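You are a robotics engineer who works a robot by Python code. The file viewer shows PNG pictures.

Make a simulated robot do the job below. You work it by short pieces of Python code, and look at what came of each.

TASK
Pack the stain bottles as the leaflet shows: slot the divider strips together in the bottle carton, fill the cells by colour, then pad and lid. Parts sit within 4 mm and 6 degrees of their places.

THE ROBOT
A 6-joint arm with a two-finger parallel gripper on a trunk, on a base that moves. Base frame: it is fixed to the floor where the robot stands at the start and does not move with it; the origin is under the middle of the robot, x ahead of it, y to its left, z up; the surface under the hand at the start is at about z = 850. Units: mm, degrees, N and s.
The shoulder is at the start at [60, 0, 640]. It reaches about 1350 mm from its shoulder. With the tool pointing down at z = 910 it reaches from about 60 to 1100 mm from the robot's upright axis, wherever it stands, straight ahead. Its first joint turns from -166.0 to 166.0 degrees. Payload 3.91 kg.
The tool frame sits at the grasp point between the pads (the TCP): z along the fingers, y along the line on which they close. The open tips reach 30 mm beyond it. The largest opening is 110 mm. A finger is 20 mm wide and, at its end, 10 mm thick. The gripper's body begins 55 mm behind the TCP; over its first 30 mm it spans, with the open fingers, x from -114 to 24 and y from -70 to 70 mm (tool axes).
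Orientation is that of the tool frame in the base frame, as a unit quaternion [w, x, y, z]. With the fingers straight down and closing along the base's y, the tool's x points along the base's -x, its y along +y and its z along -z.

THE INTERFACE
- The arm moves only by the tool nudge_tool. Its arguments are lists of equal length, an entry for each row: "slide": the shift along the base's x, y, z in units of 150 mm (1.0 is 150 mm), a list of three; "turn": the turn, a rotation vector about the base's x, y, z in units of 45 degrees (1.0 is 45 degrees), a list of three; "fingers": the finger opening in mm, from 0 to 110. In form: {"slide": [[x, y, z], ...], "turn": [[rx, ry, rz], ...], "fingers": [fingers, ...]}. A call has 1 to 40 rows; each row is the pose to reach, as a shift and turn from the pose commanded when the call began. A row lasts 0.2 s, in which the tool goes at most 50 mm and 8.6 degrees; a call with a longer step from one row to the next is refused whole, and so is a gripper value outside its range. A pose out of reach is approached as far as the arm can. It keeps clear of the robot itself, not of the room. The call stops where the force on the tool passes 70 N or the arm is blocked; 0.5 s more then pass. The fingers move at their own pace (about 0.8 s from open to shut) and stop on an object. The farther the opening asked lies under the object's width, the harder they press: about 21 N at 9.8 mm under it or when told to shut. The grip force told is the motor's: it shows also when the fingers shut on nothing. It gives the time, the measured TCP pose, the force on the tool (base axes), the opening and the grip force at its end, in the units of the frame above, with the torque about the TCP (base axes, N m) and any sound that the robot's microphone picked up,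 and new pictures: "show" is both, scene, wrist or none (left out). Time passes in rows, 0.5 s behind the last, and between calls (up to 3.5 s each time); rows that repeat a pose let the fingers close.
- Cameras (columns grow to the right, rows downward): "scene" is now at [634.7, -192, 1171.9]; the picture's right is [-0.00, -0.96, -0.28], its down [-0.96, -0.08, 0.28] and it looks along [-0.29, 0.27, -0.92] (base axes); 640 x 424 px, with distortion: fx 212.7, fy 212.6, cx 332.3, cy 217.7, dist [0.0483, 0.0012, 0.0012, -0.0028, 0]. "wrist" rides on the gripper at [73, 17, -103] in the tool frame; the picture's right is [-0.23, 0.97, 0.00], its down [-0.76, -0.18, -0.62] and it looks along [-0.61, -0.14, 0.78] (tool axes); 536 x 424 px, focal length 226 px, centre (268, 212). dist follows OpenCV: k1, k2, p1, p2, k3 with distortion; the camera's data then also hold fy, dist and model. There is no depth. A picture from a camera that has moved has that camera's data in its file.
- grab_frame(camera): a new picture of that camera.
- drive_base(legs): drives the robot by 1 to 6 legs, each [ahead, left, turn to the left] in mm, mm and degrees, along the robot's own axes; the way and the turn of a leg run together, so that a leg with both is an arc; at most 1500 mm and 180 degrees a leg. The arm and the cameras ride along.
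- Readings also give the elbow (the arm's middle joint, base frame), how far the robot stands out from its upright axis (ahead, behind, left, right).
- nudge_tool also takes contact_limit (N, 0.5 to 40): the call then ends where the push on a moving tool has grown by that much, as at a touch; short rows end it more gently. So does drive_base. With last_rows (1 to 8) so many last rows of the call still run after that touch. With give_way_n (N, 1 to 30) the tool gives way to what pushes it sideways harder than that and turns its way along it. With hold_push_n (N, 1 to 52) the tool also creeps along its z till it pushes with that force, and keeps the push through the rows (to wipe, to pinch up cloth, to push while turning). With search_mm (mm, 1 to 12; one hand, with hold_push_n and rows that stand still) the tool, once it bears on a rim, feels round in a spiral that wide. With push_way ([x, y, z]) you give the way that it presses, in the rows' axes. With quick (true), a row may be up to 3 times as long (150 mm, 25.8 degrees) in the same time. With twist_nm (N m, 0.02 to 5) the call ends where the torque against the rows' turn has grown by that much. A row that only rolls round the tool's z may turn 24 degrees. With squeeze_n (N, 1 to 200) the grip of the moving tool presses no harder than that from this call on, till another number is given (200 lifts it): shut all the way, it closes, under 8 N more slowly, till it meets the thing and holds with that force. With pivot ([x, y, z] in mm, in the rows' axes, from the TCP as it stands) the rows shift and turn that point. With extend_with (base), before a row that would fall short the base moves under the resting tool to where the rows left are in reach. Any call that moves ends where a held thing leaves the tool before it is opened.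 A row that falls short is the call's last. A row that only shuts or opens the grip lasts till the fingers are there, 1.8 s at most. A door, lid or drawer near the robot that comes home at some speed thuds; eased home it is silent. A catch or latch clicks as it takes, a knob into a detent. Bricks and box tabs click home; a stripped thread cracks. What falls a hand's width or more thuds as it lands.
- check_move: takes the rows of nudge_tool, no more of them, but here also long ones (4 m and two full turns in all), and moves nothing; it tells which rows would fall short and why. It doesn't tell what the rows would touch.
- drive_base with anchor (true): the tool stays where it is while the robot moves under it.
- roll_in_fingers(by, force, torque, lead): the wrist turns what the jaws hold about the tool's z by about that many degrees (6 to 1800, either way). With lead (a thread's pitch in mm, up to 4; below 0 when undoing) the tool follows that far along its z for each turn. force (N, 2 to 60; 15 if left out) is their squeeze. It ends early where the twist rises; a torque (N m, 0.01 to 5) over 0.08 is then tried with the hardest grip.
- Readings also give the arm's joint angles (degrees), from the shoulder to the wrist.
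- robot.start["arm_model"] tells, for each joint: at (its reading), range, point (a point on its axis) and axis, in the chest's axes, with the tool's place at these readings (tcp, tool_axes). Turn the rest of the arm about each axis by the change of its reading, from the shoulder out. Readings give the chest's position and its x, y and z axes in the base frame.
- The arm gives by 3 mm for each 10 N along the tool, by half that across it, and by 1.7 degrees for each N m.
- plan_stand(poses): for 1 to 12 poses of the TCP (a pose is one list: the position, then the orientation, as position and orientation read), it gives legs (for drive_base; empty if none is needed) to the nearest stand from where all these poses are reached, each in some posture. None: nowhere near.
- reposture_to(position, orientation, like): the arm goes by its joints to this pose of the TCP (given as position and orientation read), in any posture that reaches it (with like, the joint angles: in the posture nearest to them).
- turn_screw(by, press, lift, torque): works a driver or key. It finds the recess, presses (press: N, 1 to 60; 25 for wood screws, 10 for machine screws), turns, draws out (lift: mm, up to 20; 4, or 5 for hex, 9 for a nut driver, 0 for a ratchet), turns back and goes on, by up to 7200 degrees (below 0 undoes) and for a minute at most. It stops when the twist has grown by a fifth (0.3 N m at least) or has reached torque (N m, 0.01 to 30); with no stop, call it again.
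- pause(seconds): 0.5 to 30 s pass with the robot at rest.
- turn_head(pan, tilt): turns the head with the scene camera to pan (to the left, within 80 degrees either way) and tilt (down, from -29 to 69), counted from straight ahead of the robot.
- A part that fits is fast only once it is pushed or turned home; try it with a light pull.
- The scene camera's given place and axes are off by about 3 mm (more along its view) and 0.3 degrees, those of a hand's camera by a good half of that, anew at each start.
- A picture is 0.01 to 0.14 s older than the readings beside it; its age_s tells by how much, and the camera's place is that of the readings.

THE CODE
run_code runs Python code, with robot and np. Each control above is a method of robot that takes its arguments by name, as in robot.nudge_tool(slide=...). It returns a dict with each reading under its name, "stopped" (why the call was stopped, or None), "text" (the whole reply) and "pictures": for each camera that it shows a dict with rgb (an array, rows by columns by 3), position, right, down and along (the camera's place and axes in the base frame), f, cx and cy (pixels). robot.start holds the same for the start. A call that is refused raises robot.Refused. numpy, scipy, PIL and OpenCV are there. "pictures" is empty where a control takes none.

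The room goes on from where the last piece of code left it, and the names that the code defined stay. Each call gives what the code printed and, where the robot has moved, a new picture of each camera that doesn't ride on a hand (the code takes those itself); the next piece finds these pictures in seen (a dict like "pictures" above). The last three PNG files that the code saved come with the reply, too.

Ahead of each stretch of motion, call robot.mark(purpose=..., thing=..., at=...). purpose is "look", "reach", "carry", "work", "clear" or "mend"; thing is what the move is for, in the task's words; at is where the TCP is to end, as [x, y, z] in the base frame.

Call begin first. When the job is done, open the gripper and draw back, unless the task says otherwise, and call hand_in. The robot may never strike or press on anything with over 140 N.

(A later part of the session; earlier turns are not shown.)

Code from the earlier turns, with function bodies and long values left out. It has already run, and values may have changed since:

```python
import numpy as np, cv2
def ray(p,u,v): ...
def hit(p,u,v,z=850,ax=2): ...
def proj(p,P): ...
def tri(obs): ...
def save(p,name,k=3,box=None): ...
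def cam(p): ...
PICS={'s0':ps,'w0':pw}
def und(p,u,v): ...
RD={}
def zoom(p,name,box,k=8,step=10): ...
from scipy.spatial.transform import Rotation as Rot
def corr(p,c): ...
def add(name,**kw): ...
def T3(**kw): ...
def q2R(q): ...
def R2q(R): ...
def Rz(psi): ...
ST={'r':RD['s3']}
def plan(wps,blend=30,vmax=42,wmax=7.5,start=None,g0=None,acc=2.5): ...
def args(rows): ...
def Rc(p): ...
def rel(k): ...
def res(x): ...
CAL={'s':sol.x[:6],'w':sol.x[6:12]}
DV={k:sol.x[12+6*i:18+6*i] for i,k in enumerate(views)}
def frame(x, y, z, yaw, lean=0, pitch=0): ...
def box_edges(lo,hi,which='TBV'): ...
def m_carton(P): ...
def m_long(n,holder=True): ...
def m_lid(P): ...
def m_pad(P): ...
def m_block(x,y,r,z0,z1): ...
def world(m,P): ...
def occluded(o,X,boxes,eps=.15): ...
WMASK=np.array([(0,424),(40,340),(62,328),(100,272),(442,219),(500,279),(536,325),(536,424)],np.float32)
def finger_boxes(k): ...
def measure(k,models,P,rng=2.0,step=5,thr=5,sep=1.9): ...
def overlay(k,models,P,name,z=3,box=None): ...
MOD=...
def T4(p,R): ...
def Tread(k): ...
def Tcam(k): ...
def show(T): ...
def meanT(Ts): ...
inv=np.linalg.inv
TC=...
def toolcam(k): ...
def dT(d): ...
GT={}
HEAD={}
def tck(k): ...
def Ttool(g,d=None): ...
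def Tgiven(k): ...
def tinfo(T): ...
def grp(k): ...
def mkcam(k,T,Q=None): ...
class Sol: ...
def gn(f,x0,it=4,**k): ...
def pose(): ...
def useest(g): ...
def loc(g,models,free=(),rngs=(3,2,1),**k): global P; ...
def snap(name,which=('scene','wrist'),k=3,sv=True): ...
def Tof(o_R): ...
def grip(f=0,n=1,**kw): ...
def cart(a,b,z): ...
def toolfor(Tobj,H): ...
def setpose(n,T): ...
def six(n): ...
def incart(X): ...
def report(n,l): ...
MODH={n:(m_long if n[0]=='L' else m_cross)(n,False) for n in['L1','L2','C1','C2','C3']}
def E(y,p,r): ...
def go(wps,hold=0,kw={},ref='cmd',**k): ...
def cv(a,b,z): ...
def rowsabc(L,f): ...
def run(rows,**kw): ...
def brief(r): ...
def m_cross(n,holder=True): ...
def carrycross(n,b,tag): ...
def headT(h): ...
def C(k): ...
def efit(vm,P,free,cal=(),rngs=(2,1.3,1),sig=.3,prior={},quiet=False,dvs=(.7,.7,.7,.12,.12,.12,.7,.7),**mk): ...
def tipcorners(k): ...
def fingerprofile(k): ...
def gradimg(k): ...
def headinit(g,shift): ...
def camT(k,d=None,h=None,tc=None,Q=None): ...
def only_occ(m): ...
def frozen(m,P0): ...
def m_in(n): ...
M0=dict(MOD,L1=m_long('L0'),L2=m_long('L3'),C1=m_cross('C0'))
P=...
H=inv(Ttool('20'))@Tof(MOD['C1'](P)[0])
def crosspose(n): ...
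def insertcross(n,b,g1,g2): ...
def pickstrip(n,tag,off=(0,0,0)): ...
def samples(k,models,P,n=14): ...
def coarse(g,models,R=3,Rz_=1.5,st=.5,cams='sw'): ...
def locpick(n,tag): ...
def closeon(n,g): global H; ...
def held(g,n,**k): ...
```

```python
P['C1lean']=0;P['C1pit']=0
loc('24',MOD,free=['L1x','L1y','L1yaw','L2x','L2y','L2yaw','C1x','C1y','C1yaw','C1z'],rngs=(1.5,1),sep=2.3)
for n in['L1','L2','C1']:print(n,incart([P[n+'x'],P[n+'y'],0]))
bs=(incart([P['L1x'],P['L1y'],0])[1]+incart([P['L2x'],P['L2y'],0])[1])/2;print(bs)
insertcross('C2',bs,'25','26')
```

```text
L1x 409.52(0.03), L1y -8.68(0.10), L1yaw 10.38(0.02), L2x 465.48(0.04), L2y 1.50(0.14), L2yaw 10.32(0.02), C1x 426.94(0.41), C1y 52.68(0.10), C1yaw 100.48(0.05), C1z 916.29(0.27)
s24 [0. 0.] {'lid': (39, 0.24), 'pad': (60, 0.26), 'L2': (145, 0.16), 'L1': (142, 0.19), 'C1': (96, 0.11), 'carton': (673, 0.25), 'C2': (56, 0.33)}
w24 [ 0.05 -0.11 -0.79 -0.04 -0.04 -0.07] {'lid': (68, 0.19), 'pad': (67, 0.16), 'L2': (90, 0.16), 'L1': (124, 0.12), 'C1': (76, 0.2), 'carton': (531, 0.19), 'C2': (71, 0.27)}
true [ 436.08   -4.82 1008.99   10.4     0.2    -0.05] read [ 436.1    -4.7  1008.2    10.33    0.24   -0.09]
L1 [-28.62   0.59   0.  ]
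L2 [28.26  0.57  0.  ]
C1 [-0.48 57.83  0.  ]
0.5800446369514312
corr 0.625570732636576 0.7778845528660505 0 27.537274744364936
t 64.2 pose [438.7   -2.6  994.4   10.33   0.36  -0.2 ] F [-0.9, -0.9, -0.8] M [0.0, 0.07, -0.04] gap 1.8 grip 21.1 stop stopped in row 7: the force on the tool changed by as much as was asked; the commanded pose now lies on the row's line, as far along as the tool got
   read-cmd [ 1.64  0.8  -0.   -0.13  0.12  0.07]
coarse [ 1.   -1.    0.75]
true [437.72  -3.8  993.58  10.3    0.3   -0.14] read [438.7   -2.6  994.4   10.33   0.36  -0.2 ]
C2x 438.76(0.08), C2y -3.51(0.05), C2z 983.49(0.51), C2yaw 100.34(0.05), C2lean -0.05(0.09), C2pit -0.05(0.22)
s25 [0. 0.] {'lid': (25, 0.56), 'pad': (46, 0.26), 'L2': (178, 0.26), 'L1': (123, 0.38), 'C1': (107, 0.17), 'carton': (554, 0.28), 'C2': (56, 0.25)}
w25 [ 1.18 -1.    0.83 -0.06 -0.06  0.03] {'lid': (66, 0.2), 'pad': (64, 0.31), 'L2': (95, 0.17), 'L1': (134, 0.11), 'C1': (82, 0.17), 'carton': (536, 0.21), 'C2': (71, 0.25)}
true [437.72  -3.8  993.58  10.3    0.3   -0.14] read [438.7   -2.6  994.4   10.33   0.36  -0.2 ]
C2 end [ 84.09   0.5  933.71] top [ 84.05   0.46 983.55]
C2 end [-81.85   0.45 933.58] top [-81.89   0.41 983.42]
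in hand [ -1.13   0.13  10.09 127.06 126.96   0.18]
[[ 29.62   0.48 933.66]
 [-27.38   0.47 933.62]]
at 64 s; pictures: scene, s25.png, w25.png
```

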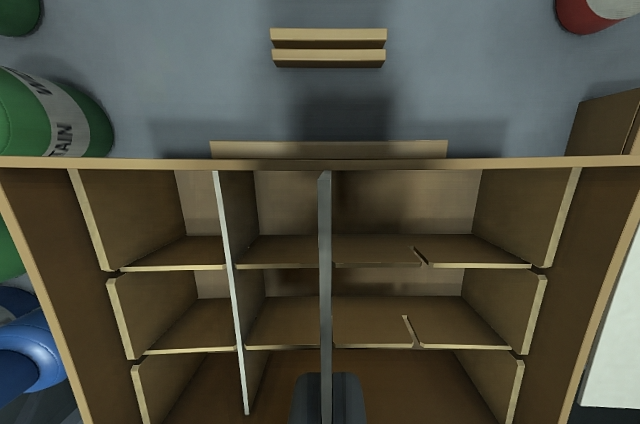

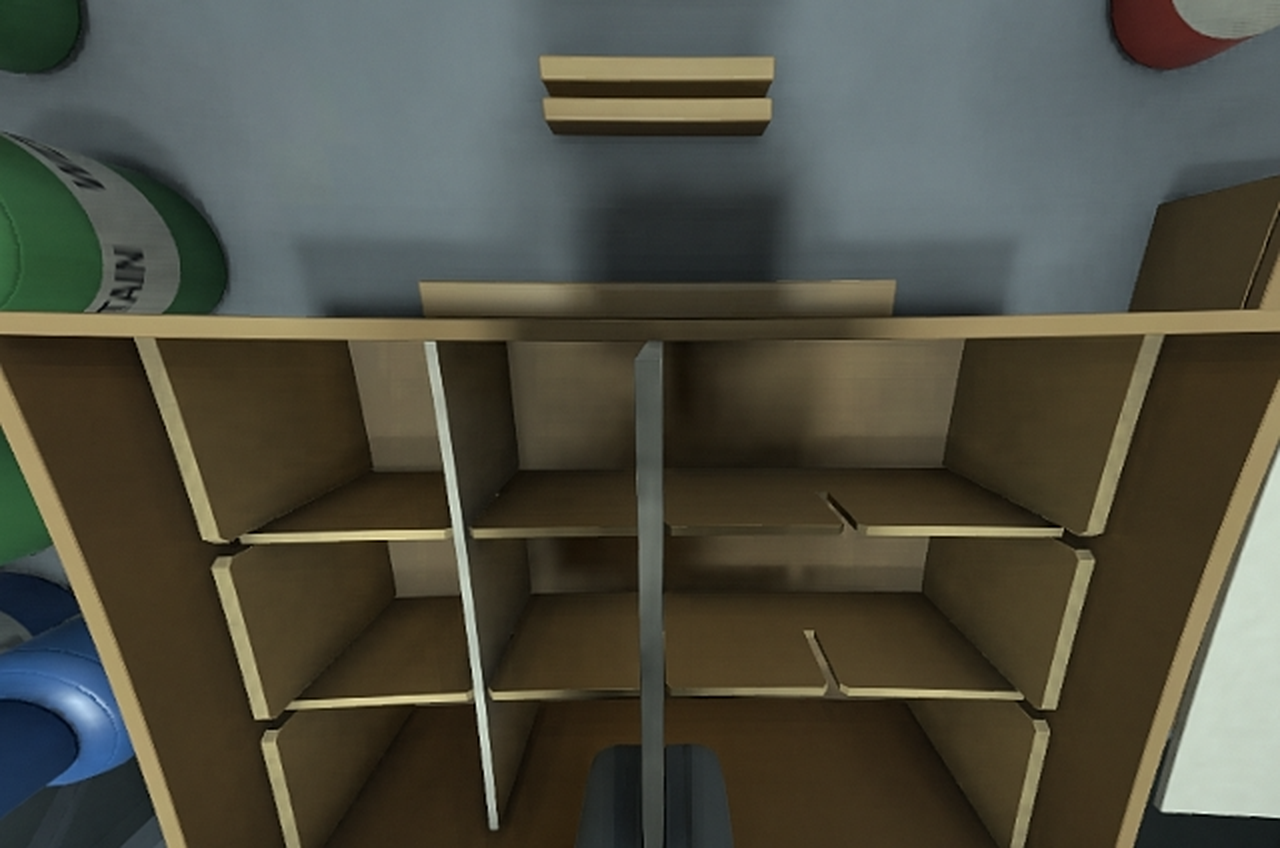

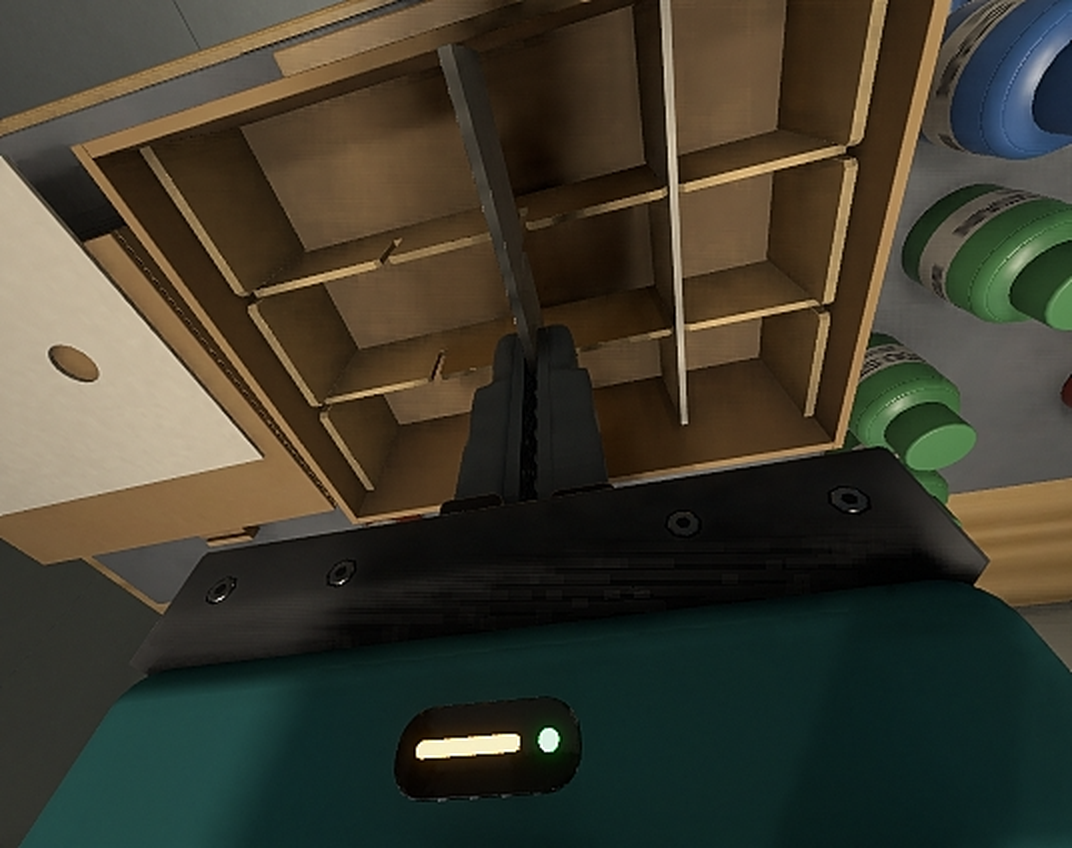

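```python
e=crosspose('C2');D=e[:,2].mean()-P['czf']+1.2
r=run(rowsabc([(-1.1,0,-z) for z in [.5]+list(np.arange(3,D-3,5))+[D-2,D]],0),contact_limit=6)
snap('26',k=2);held('26','C2')
```

```text
t 68.3 pose [436.8   -4.8  926.5   10.33   0.13  -0.22] F [0.2, 0.7, 0.6] M [0.03, -0.02, 0.05] gap 1.8 grip 20.5 stop stopped in row 16: the force on the tool changed by as much as was asked; the commanded pose now lies on the row's line, as far along as the tool got
   read-cmd [ 0.83 -1.21  0.   -0.11 -0.11  0.07]
coarse [0.  0.5 0. ]
true [436.63  -4.46 926.68  10.29   0.2   -0.17] read [436.8   -4.8  926.5   10.33   0.13  -0.22]
C2x 437.69(0.09), C2y -4.19(0.05), C2z 916.22(0.48), C2yaw 100.41(0.05), C2lean 0.28(0.53), C2pit -0.61(0.29)
s26 [0. 0.] {'carton': (75, 0.52), 'C2': (44, 0.23), 'L2': (293, 0.42), 'C1': (103, 0.45)}
w26 [ 0.12  0.36 -0.17 -0.05  0.04  0.04] {'lid': (13, 0.07), 'pad': (17, 0.29), 'L2': (112, 0.23), 'L1': (197, 0.16), 'C1': (93, 0.19), 'carton': (427, 0.47), 'C2': (63, 0.15)}
true [436.62  -4.46 926.67  10.29   0.18  -0.17] read [436.8   -4.8  926.5   10.33   0.13  -0.22]
C2 end [ 83.4   -0.17 867.26] top [ 82.87   0.08 917.1 ]
C2 end [-82.53  -0.42 865.48] top [-83.07  -0.18 915.33]
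in hand [ -1.14   0.11  10.45 127.07 126.81   1.01]
at 68 s; pictures: scene, s26.png, w26.png
```

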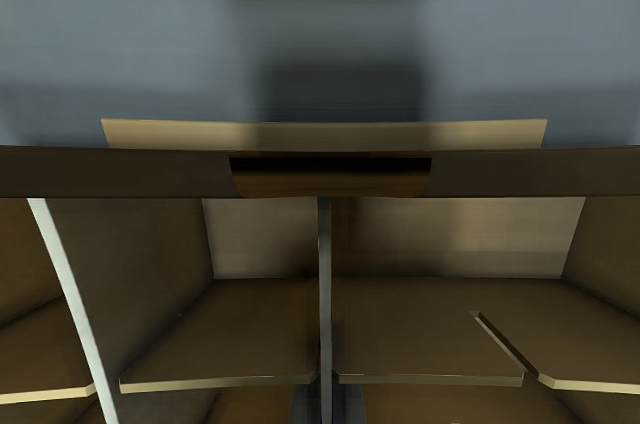

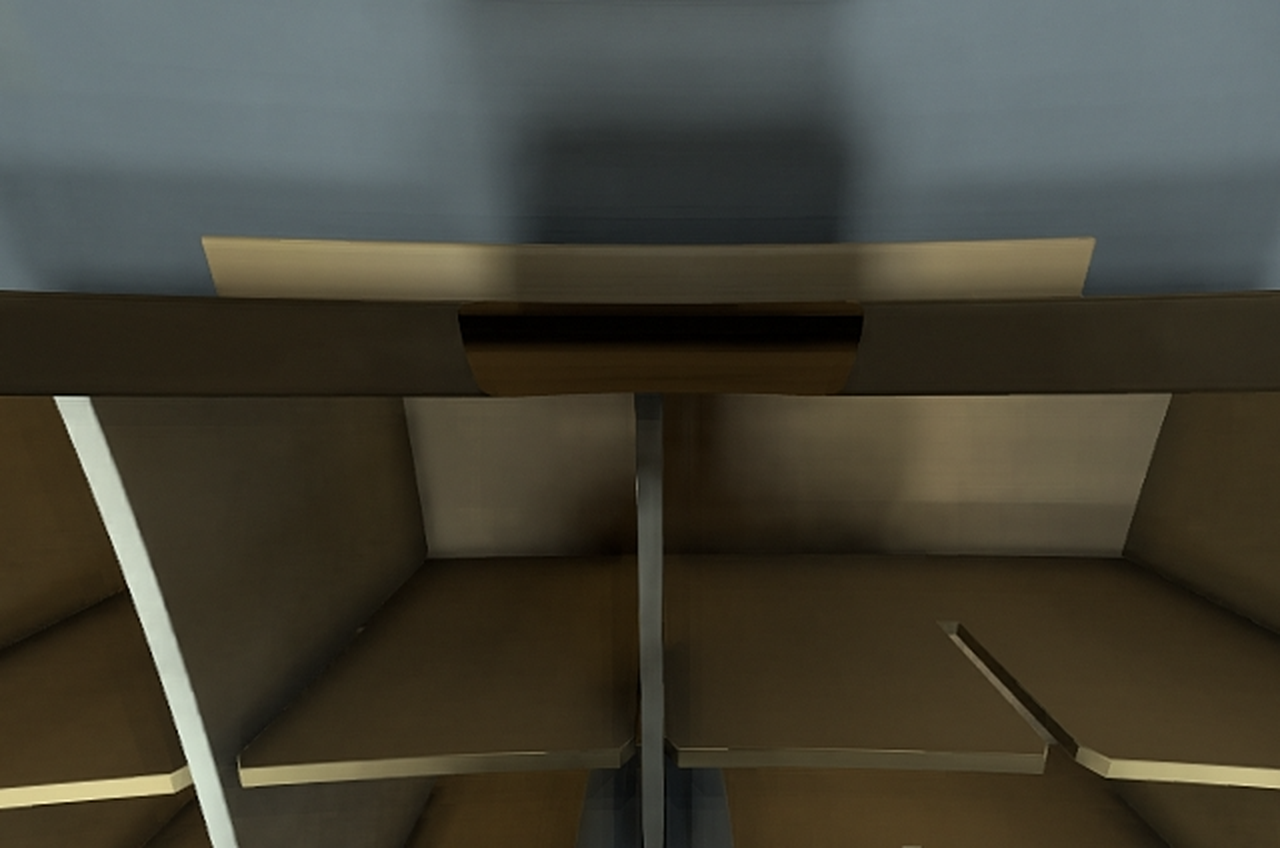

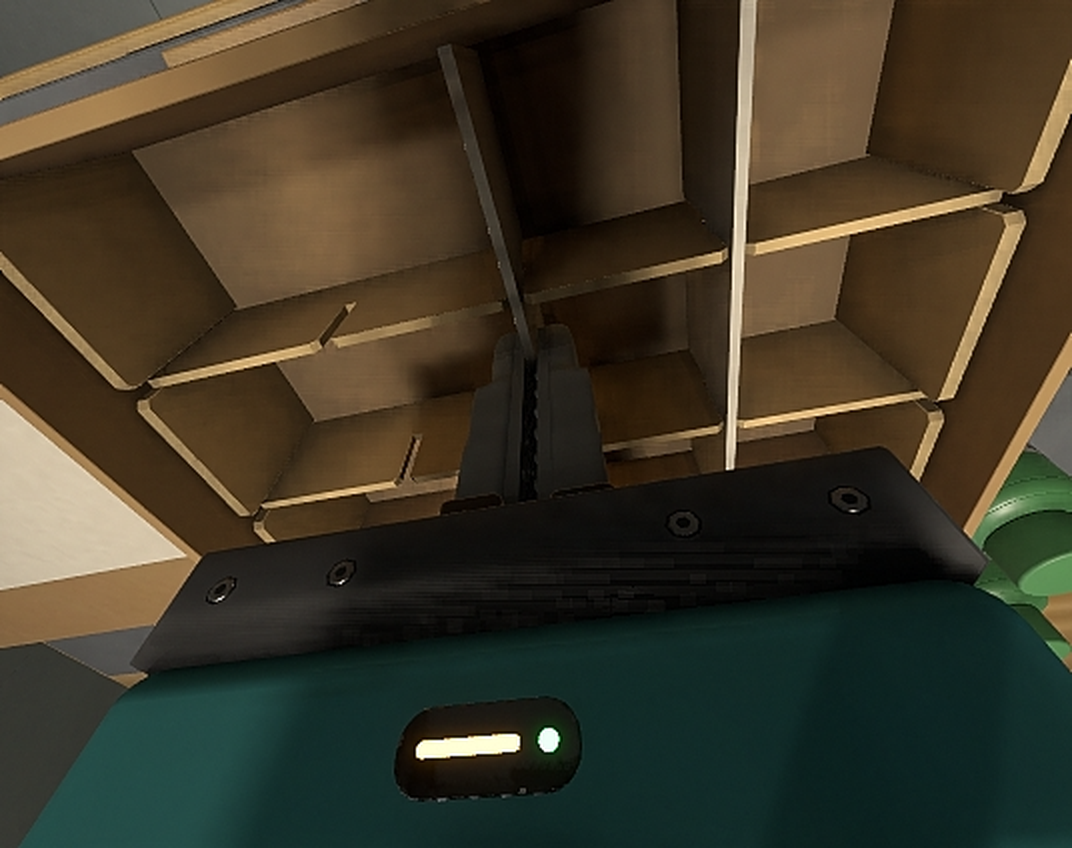

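```python
P.update(C2lean=0,C2pit=0,C2z=916.5)
def pickstrip(n,tag,off=(0,0,0)):
    p,R=ST['cmd']
    robot.mark(purpose='clear',thing='cross divider strip',at=list(p+[0,0,70]))
    run([[0,0,.5,0,0,0,16]])
    p,R=ST['cmd']
    q=np.array([P[n+'x'],P[n+'y'],923.5])+off
    robot.mark(purpose='reach',thing='cross divider strip',at=list(q))
    go([(p+[0,0,25],None,16),(p+[0,0,85],None,16),(q+[0,0,80],Rz(10.35-90),18),(q+[0,0,25],None,18),(q,None,16)],blend=[5,30,35,5],vmax=40,hold=1,acc=3)
    snap(tag,k=2);return locpick(n,tag)
Hh=pickstrip('C3','27',(-1.5,0,0))
overlay('s27',MOD,P,'s27.png',2)
```

```text
t 68.9 pose [436.7   -5.   926.4   10.33   0.24  -0.09] F [-0.5, -0.5, -0.2] M [0.03, -0.03, 0.0] gap 16.3 grip 0.2 stop None
   read-cmd [ 0.73 -1.41 -0.6  -0.01  0.02  0.07]
t 74.2 pose [ 713.5  -250.7   923.6   -79.7    -0.16   -0.01] F [0.6, 0.0, 0.4] M [0.0, -0.04, 0.03] gap 16.3 grip 0.0 stop None
   read-cmd [ 1.4  -1.63  0.1  -0.16 -0.01 -0.05]
coarse [1.5 0.5 0. ]
C3x 713.49(0.12), C3y -249.73(0.17), C3yaw 10.27(0.05)
s27 [0. 0.] {'C3': (51, 0.22), 'lid': (70, 0.17)}
w27 [ 0.82  0.21  0.17 -0.05  0.05  0.11] {'C3': (100, 0.17), 'lid': (105, 0.36), 'pad': (44, 0.12)}
true [ 713.56 -249.86  923.43  -79.8    -0.12    0.03] read [ 713.5  -250.7   923.6   -79.7    -0.16   -0.01]
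strip in tool [   0.17   -0.05   10.93 -127.27 -127.1     0.05]
at 74 s; pictures: scene, w27.png, s27.png
```

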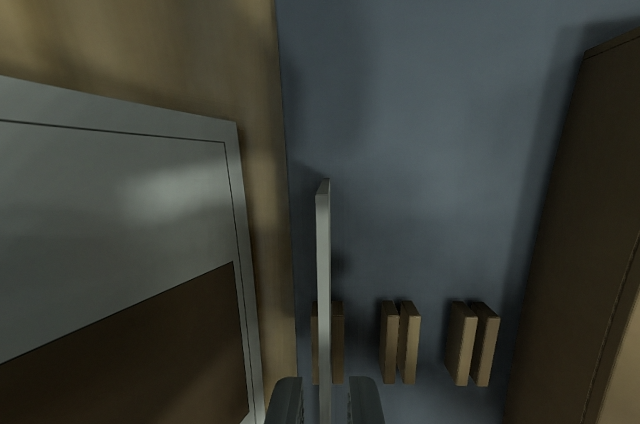

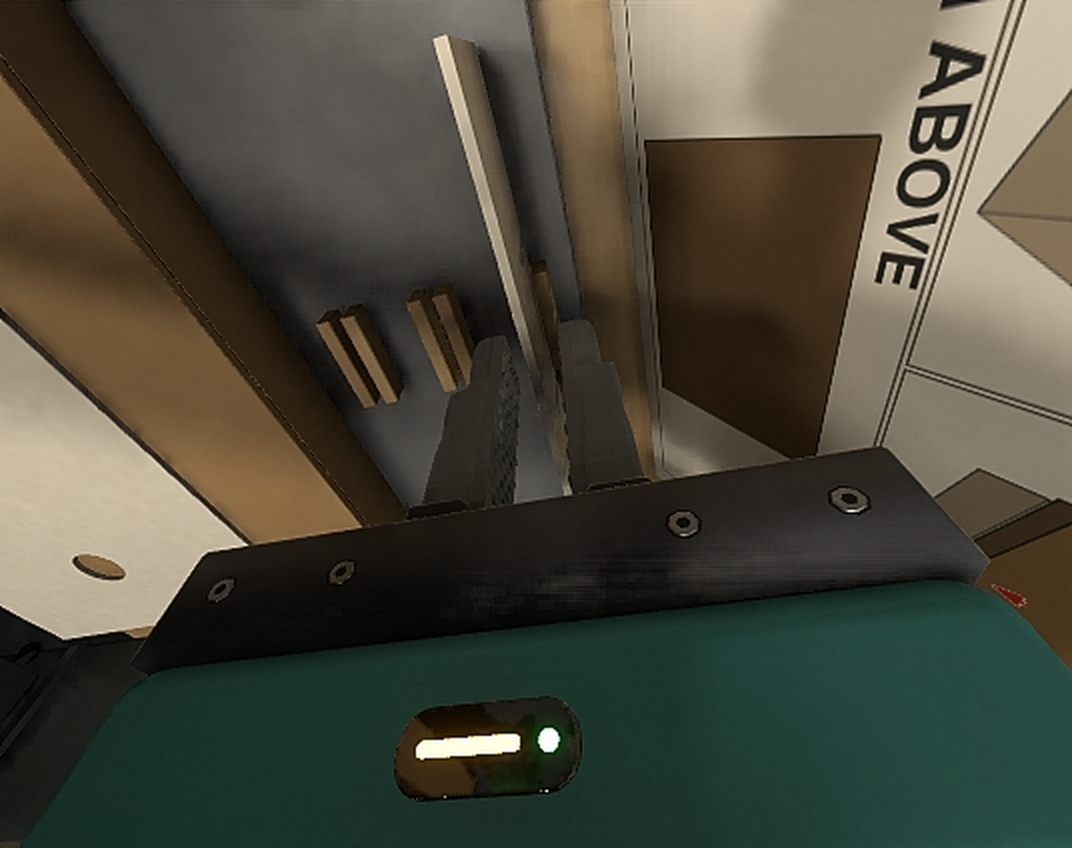

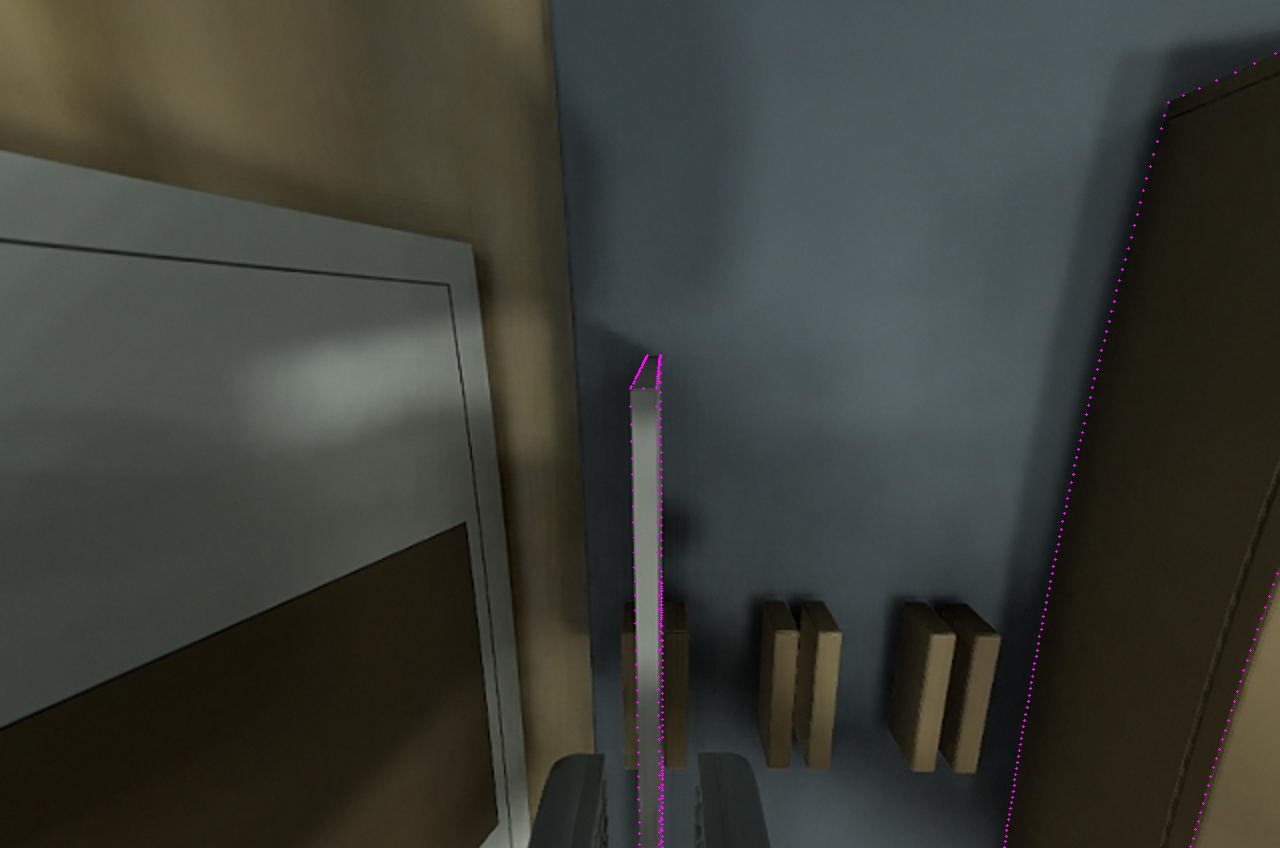

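```python
closeon('C3','27')
carrycross('C3',-56.7,'28')
loc('28',MOD,free=['L1x','L1y','L1yaw','L2x','L2y','L2yaw','C1x','C1y','C1yaw','C2x','C2y','C2yaw','C2z'],rngs=(1.5,1),sep=2.3)
for n in['L1','L2','C1','C2']:print(n,incart([P[n+'x'],P[n+'y'],0]))
overlay('s28',MOD,P,'s28.png',2)
```

```text
t 74.7 pose [ 713.2  -250.8   924.1   -79.7    -0.07   -0.09] F [1.0, 0.1, -0.2] M [0.01, 0.01, 0.02] gap 2.2 grip 21.2 stop None
   > mean force: [0.24, 0.29, 0.06]
   read-cmd [ 1.1  -1.73  0.6  -0.09  0.07 -0.05]
[ 448.16  -59.95 1009.33]
t 79.2 pose [ 448.8   -59.3  1009.7    10.44    0.2     0.36] F [-0.2, -0.5, -0.5] M [0.02, 0.01, -0.03] gap 2.2 grip 21.2 stop None
   > mean force: [0.18, 0.33, -0.1]
   read-cmd [0.64 0.65 0.37 0.45 0.06 0.18]
coarse [-0.5 -0.5  0. ]
true [ 449.15  -59.24 1009.6    10.32    0.19    0.21] read [ 448.8   -59.3  1009.7    10.44    0.2     0.36]
C3x 448.81(0.06), C3y -59.13(0.04), C3z 998.89(0.47), C3yaw 100.31(0.05), C3lean -0.33(0.08), C3pit 0.10(0.14)
s28 [0. 0.] {'lid': (104, 0.28), 'pad': (91, 0.3), 'L2': (137, 0.39), 'L1': (138, 0.26), 'C1': (98, 0.23), 'carton': (416, 0.35), 'C3': (56, 0.28), 'C2': (109, 0.18)}
w28 [-0.36 -0.01  0.1   0.15 -0.01  0.13] {'lid': (106, 0.1), 'pad': (86, 0.14), 'L2': (98, 0.22), 'L1': (126, 0.09), 'C1': (75, 0.21), 'carton': (453, 0.2), 'C3': (78, 0.21), 'C2': (95, 0.25)}
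true [ 449.15  -59.25 1009.6    10.31    0.19    0.21] read [ 448.8   -59.3  1009.7    10.44    0.2     0.36]
C3 end [ 83.88 -55.83 948.9 ] top [ 83.97 -56.11 998.75]
C3 end [-82.06 -55.78 949.18] top [-81.98 -56.07 999.03]
in hand [  0.29   0.14  10.71 127.17 127.19  -0.03]
L1x 409.73(0.05), L1y -8.55(0.23), L1yaw 10.41(0.02), L2x 465.85(0.06), L2y 1.86(0.26), L2yaw 10.41(0.02), C1x 426.85(0.19), C1y 52.81(0.05), C1yaw 100.50(0.05), C2x 437.81(0.51), C2y -3.93(0.11), C2yaw 100.40(0.05), C2z 916.20(0.32)
s28 [0. 0.] {'lid': (104, 0.2), 'pad': (91, 0.24), 'L2': (136, 0.21), 'L1': (138, 0.23), 'C1': (98, 0.09), 'carton': (415, 0.23), 'C3': (57, 0.31), 'C2': (93, 0.12)}
w28 [-0.54  0.01  0.09  0.15 -0.01  0.15] {'lid': (106, 0.08), 'pad': (86, 0.1), 'L2': (100, 0.11), 'L1': (129, 0.08), 'C1': (74, 0.13), 'carton': (452, 0.16), 'C3': (78, 0.25), 'C2': (71, 0.18)}
true [ 449.32  -59.19 1009.61   10.29    0.19    0.21] read [ 448.8   -59.3  1009.7    10.44    0.2     0.36]
L1 [-28.38   0.67   0.  ]
L2 [28.69  0.86  0.  ]
C1 [-0.55 57.97  0.  ]
C2 [0.07 0.18 0.  ]
at 79 s; pictures: scene, w28.png, s28.png
```

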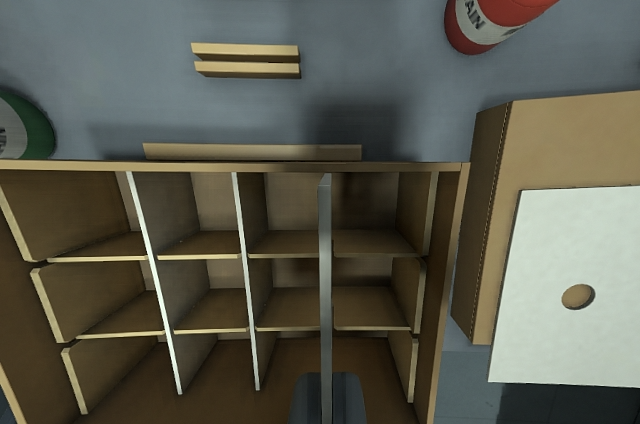

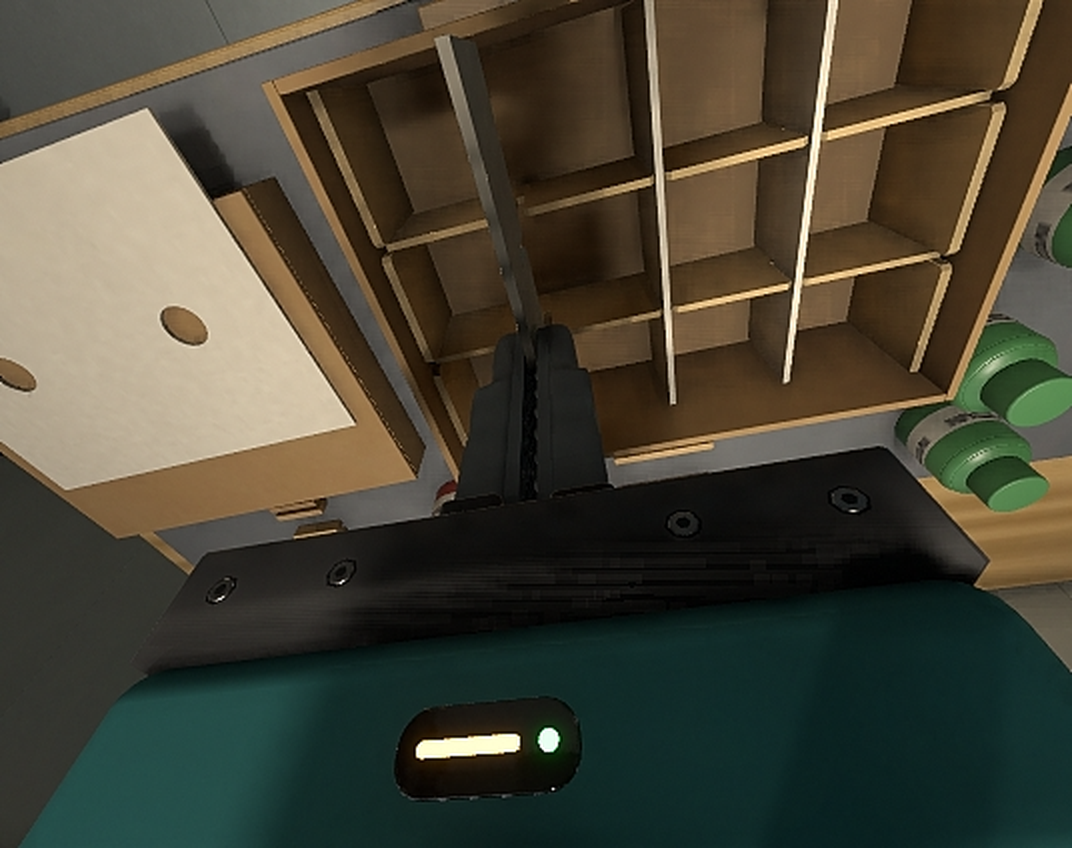

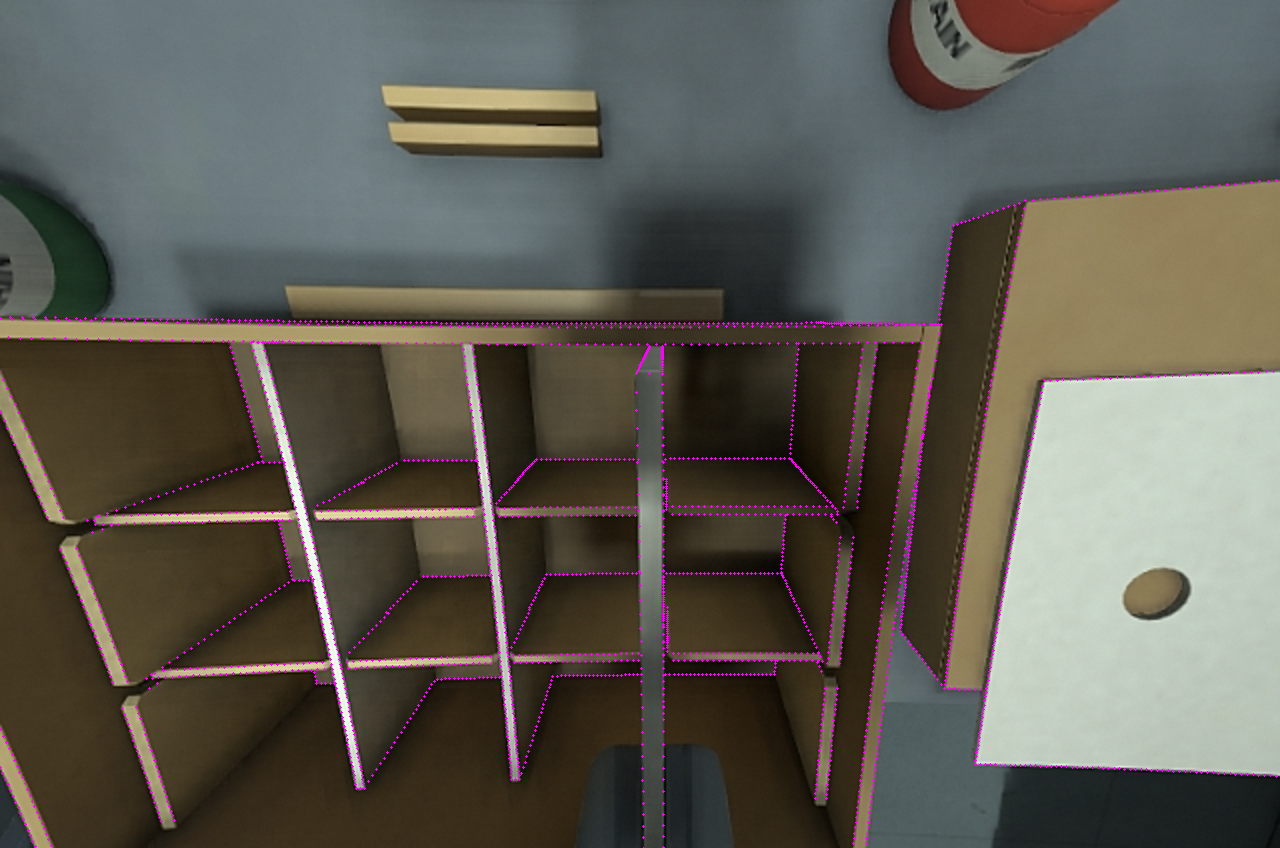

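```python
insertcross('C3',-56.35,'29','30')
```

```text
corr -0.8333701032128538 -0.5444095325247318 0 27.49949798977434
t 81.6 pose [449.4  -60.2  983.    10.44   0.09   0.24] F [-0.8, -0.4, 0.0] M [0.02, -0.03, 0.01] gap 2.2 grip 20.9 stop None
   read-cmd [ 1.97  0.44  1.17  0.34 -0.07  0.19]
coarse [1.  0.5 0. ]
true [448.38 -59.56 982.84  10.29   0.19   0.18] read [449.4  -60.2  983.    10.44   0.09   0.24]
C3x 448.02(0.06), C3y -59.47(0.04), C3z 971.91(0.47), C3yaw 100.32(0.05), C3lean -0.33(0.09), C3pit -0.02(0.16)
s29 [0. 0.] {'lid': (103, 0.21), 'pad': (60, 0.22), 'L2': (157, 0.25), 'L1': (146, 0.22), 'C1': (117, 0.13), 'carton': (335, 0.26), 'C3': (58, 0.27), 'C2': (105, 0.11)}
w29 [0.89 0.81 0.16 0.05 0.09 0.15] {'lid': (94, 0.08), 'pad': (84, 0.11), 'L2': (98, 0.11), 'L1': (150, 0.15), 'C1': (81, 0.1), 'carton': (381, 0.17), 'C3': (78, 0.19), 'C2': (78, 0.23)}
true [448.38 -59.56 982.84  10.29   0.18   0.18] read [449.4  -60.2  983.    10.44   0.09   0.24]
C3 end [ 83.15 -56.   922.09] top [ 83.14 -56.29 971.94]
C3 end [-82.79 -55.99 922.04] top [-82.81 -56.28 971.88]
in hand [  0.3    0.12  10.93 127.13 127.07   0.06]
[[ 28.68 -56.   922.07]
 [-28.32 -56.   922.05]]
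t 85.1 pose [447.9  -60.5  927.2   10.21  -0.13   0.22] F [0.7, 0.3, -0.1] M [0.03, -0.04, 0.05] gap 2.2 grip 20.8 stop stopped in row 13: the force on the tool changed by as much as was asked; the commanded pose now lies on the row's line, as far along as the tool got
   read-cmd [ 0.44  0.38  0.01  0.36 -0.3  -0.04]
coarse [-0.5 -0.5  0. ]
true [448.4  -60.92 927.38  10.22  -0.05   0.2 ] read [447.9  -60.5  927.2   10.21  -0.13   0.22]
C3x 447.99(0.10), C3y -60.84(0.05), C3z 916.40(0.50), C3yaw 100.31(0.07), C3lean -0.70(4.37), C3pit -0.56(0.30)
s30 [0. 0.] {'lid': (23, 0.23), 'L2': (184, 0.69), 'C1': (19, 0.41), 'carton': (433, 0.39), 'C3': (57, 0.27), 'C2': (100, 0.24)}
w30 [-0.42 -0.5  -0.18  0.02  0.09 -0.01] {'lid': (61, 0.21), 'pad': (61, 0.13), 'L2': (106, 0.36), 'L1': (169, 0.66), 'C1': (95, 0.54), 'carton': (337, 0.39), 'C3': (63, 0.19), 'C2': (84, 0.21)}
true [448.4  -60.92 927.38  10.22  -0.05   0.19] read [447.9  -60.5  927.2   10.21  -0.13   0.22]
C3 end [ 83.34 -57.05 867.37] top [ 82.85 -57.65 917.21]
C3 end [-82.6  -56.99 865.76] top [-83.08 -57.59 915.6 ]
in hand [  0.4    0.11  10.98 126.86 126.68   0.  ]
at 85 s; pictures: scene, w29.png, s30.png, w30.png
```

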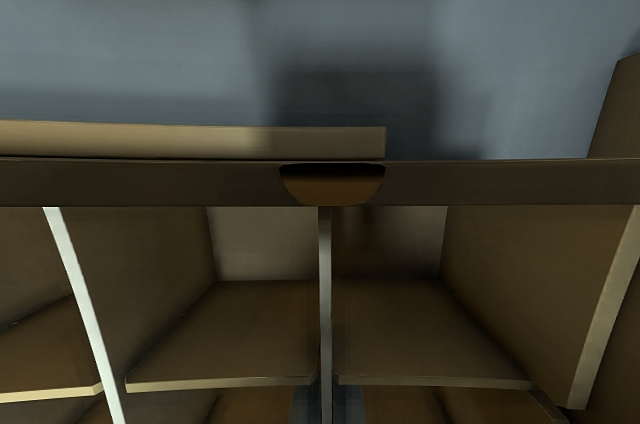

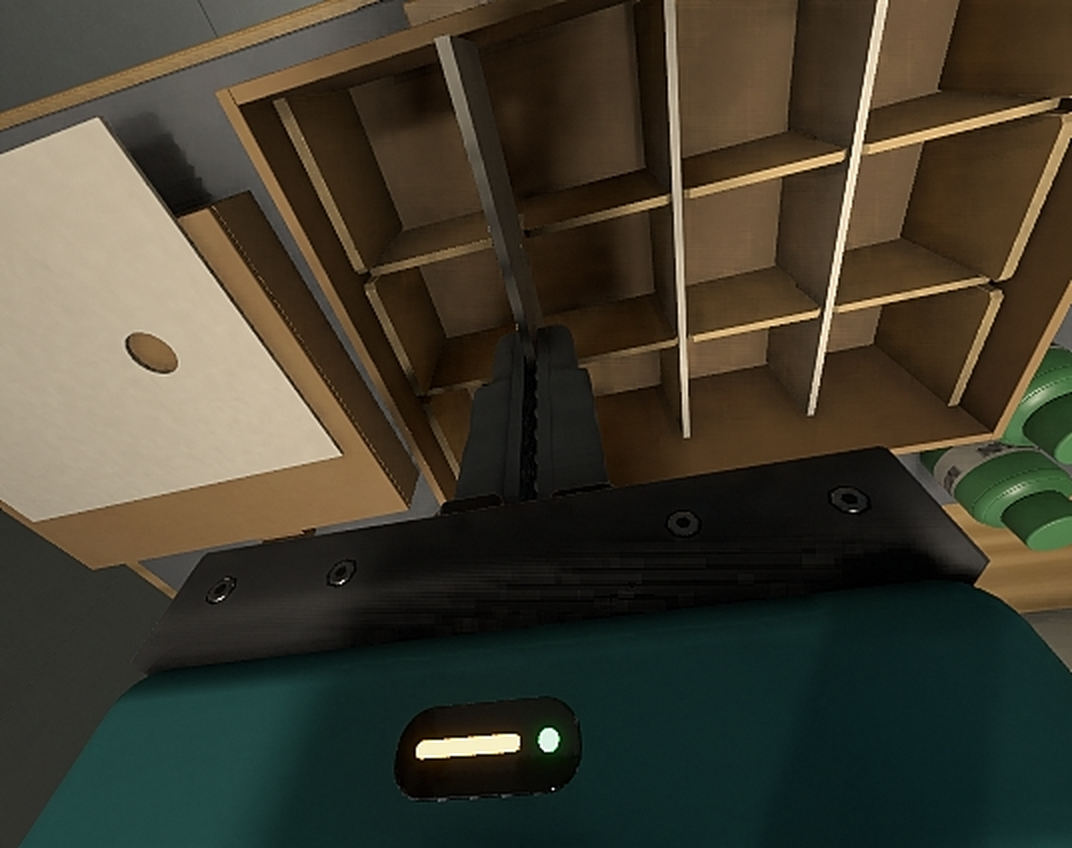

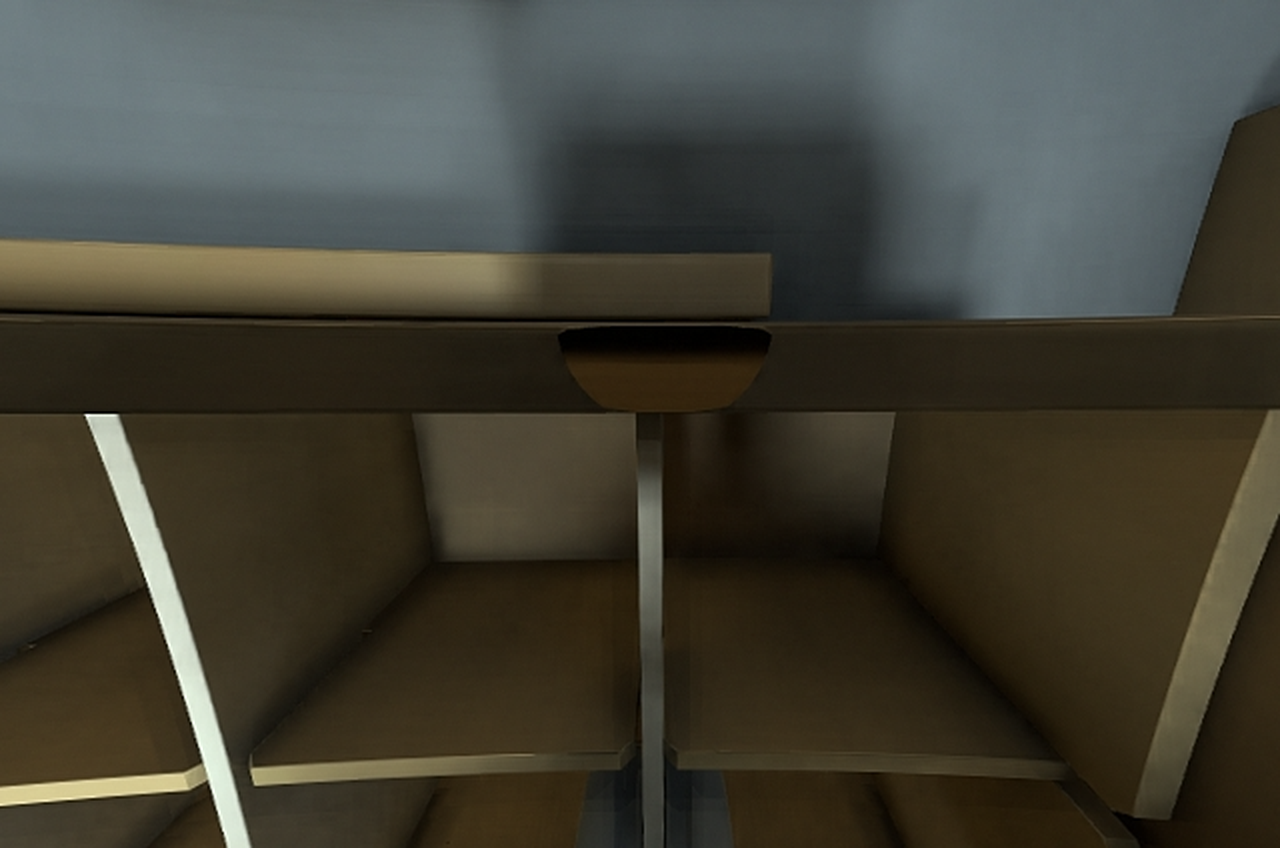

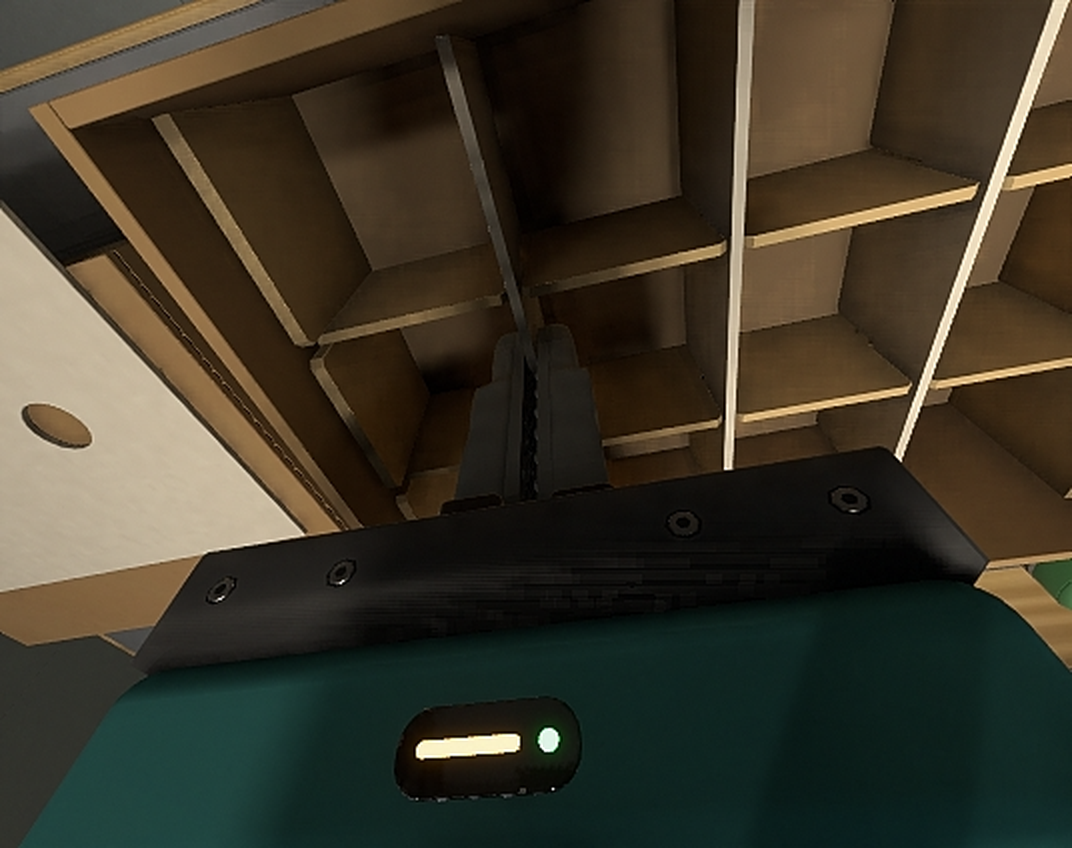

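```python
P.update(C3lean=0,C3pit=0,C3z=916.5)
a0=dict(B1=(143,268),G1=(880,226),R1=(498,446),R2=(327,634),G2=(1092,566),R3=(795,778),G3=(557,883),G4=(1112,885),B2=(690,1168),B3=(1062,1171),B4=(1290,1169))
a3=dict(B1=(158,318),G1=(609,326),R1=(319,484),R2=(187,618),G2=(699,659),R3=(446,807),G3=(274,859),G4=(654,973),B2=(303,1138),B3=(559,1246),B4=(751,1312))
# re-register the two early head views on the carton and strips
def reg_old(k):
    RD['s'+k]=RD['s4'];PICS['s'+k]=PICS[k];HEAD[k]='h'+k;p=corr(PICS[k],CAL['s']+DV[k]);T=T4(p['position']-[P['wx'],P['wy'],0],Rc(p));TC['h'+k]=inv(Tread('s4'))@T;GT[k]=np.zeros(6)
    coarse(k,M0,cams='s');efit({'s'+k:M0},P,[],rngs=(2,1.3,1),dvs=(3,3,3,.5,.5,.5,1,1))
reg_old('s0');reg_old('s3')
GT['4']=np.zeros(6);coarse('4',M0,cams='s');efit({'s4':M0},P,[],rngs=(2,1.3,1))
def px(k,q,o,z): return (C(k),q[0]/z+o[0]-.5,q[1]/z+o[1]-.5)
for n,k,q in[('G2','s20',(122,222)),('G4','s20',(82,512)),('B4','s20',(228,737))]:
    ob=[px('ss0',a0[n],(10,160),8),px('ss3',a3[n],(235,180),10),px(k,q,(0,0),2)]
    ob.append(px('w20',dict(G2=(800,440),G4=(900,303),B4=(898,116))[n],(0,0),2));print(n,tri(ob))
print('R4',tri([px('s4',(725,461),(0,0),3),px('w5',(888,543),(0,0),3),px('w9',(1466,715),(0,0),3),px('s5',(932,473),(0,0),3)]))
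```

```text
coarse [ 0.    0.5  -0.75]

ss0 [0. 0.] {'lid': (133, 0.21), 'pad': (138, 0.16), 'L2': (60, 0.13), 'L1': (25, 0.16), 'C1': (51, 0.15), 'carton': (192, 0.33), 'C2': (1, 0.97)}
coarse [-0.5  0.5 -1.5]

ss3 [0. 0.] {'lid': (75, 0.24), 'pad': (38, 0.13), 'L1': (38, 0.34), 'C1': (19, 0.33), 'carton': (215, 0.26), 'C3': (1, 0.04), 'L2': (39, 0.23)}
coarse [-1.  0.  0.]

s4 [-0. -0.] {'lid': (106, 0.2), 'pad': (104, 0.11), 'L1': (36, 0.13), 'C1': (36, 0.14), 'carton': (371, 0.19), 'C3': (1, 0.88), 'L2': (95, 0.17)}
G2 (array([513.76, 186.95, 933.59]), [array([ 0.54, -0.06]), array([0.27, 0.06]), array([0.95, 0.9 ]), array([1.15, 1.  ])])
G4 (array([439.02, 205.31, 933.8 ]), [array([ 0.57, -0.37]), array([ 0.28, -0.2 ]), array([0.96, 2.46]), array([1.79, 1.15])])
B4 (array([372.21, 173.7 , 934.88]), [array([0.58, 0.  ]), array([-0.05,  0.39]), array([ 0.26, -1.06]), array([1.05, 1.05])])
R4 (array([ 647.4 , -126.17,  935.36]), [array([-0.28,  0.07]), array([0.15, 0.51]), array([-1.43,  0.02]), array([-0.86,  0.18])])
at 85 s; pictures: none, as the robot has not moved
```

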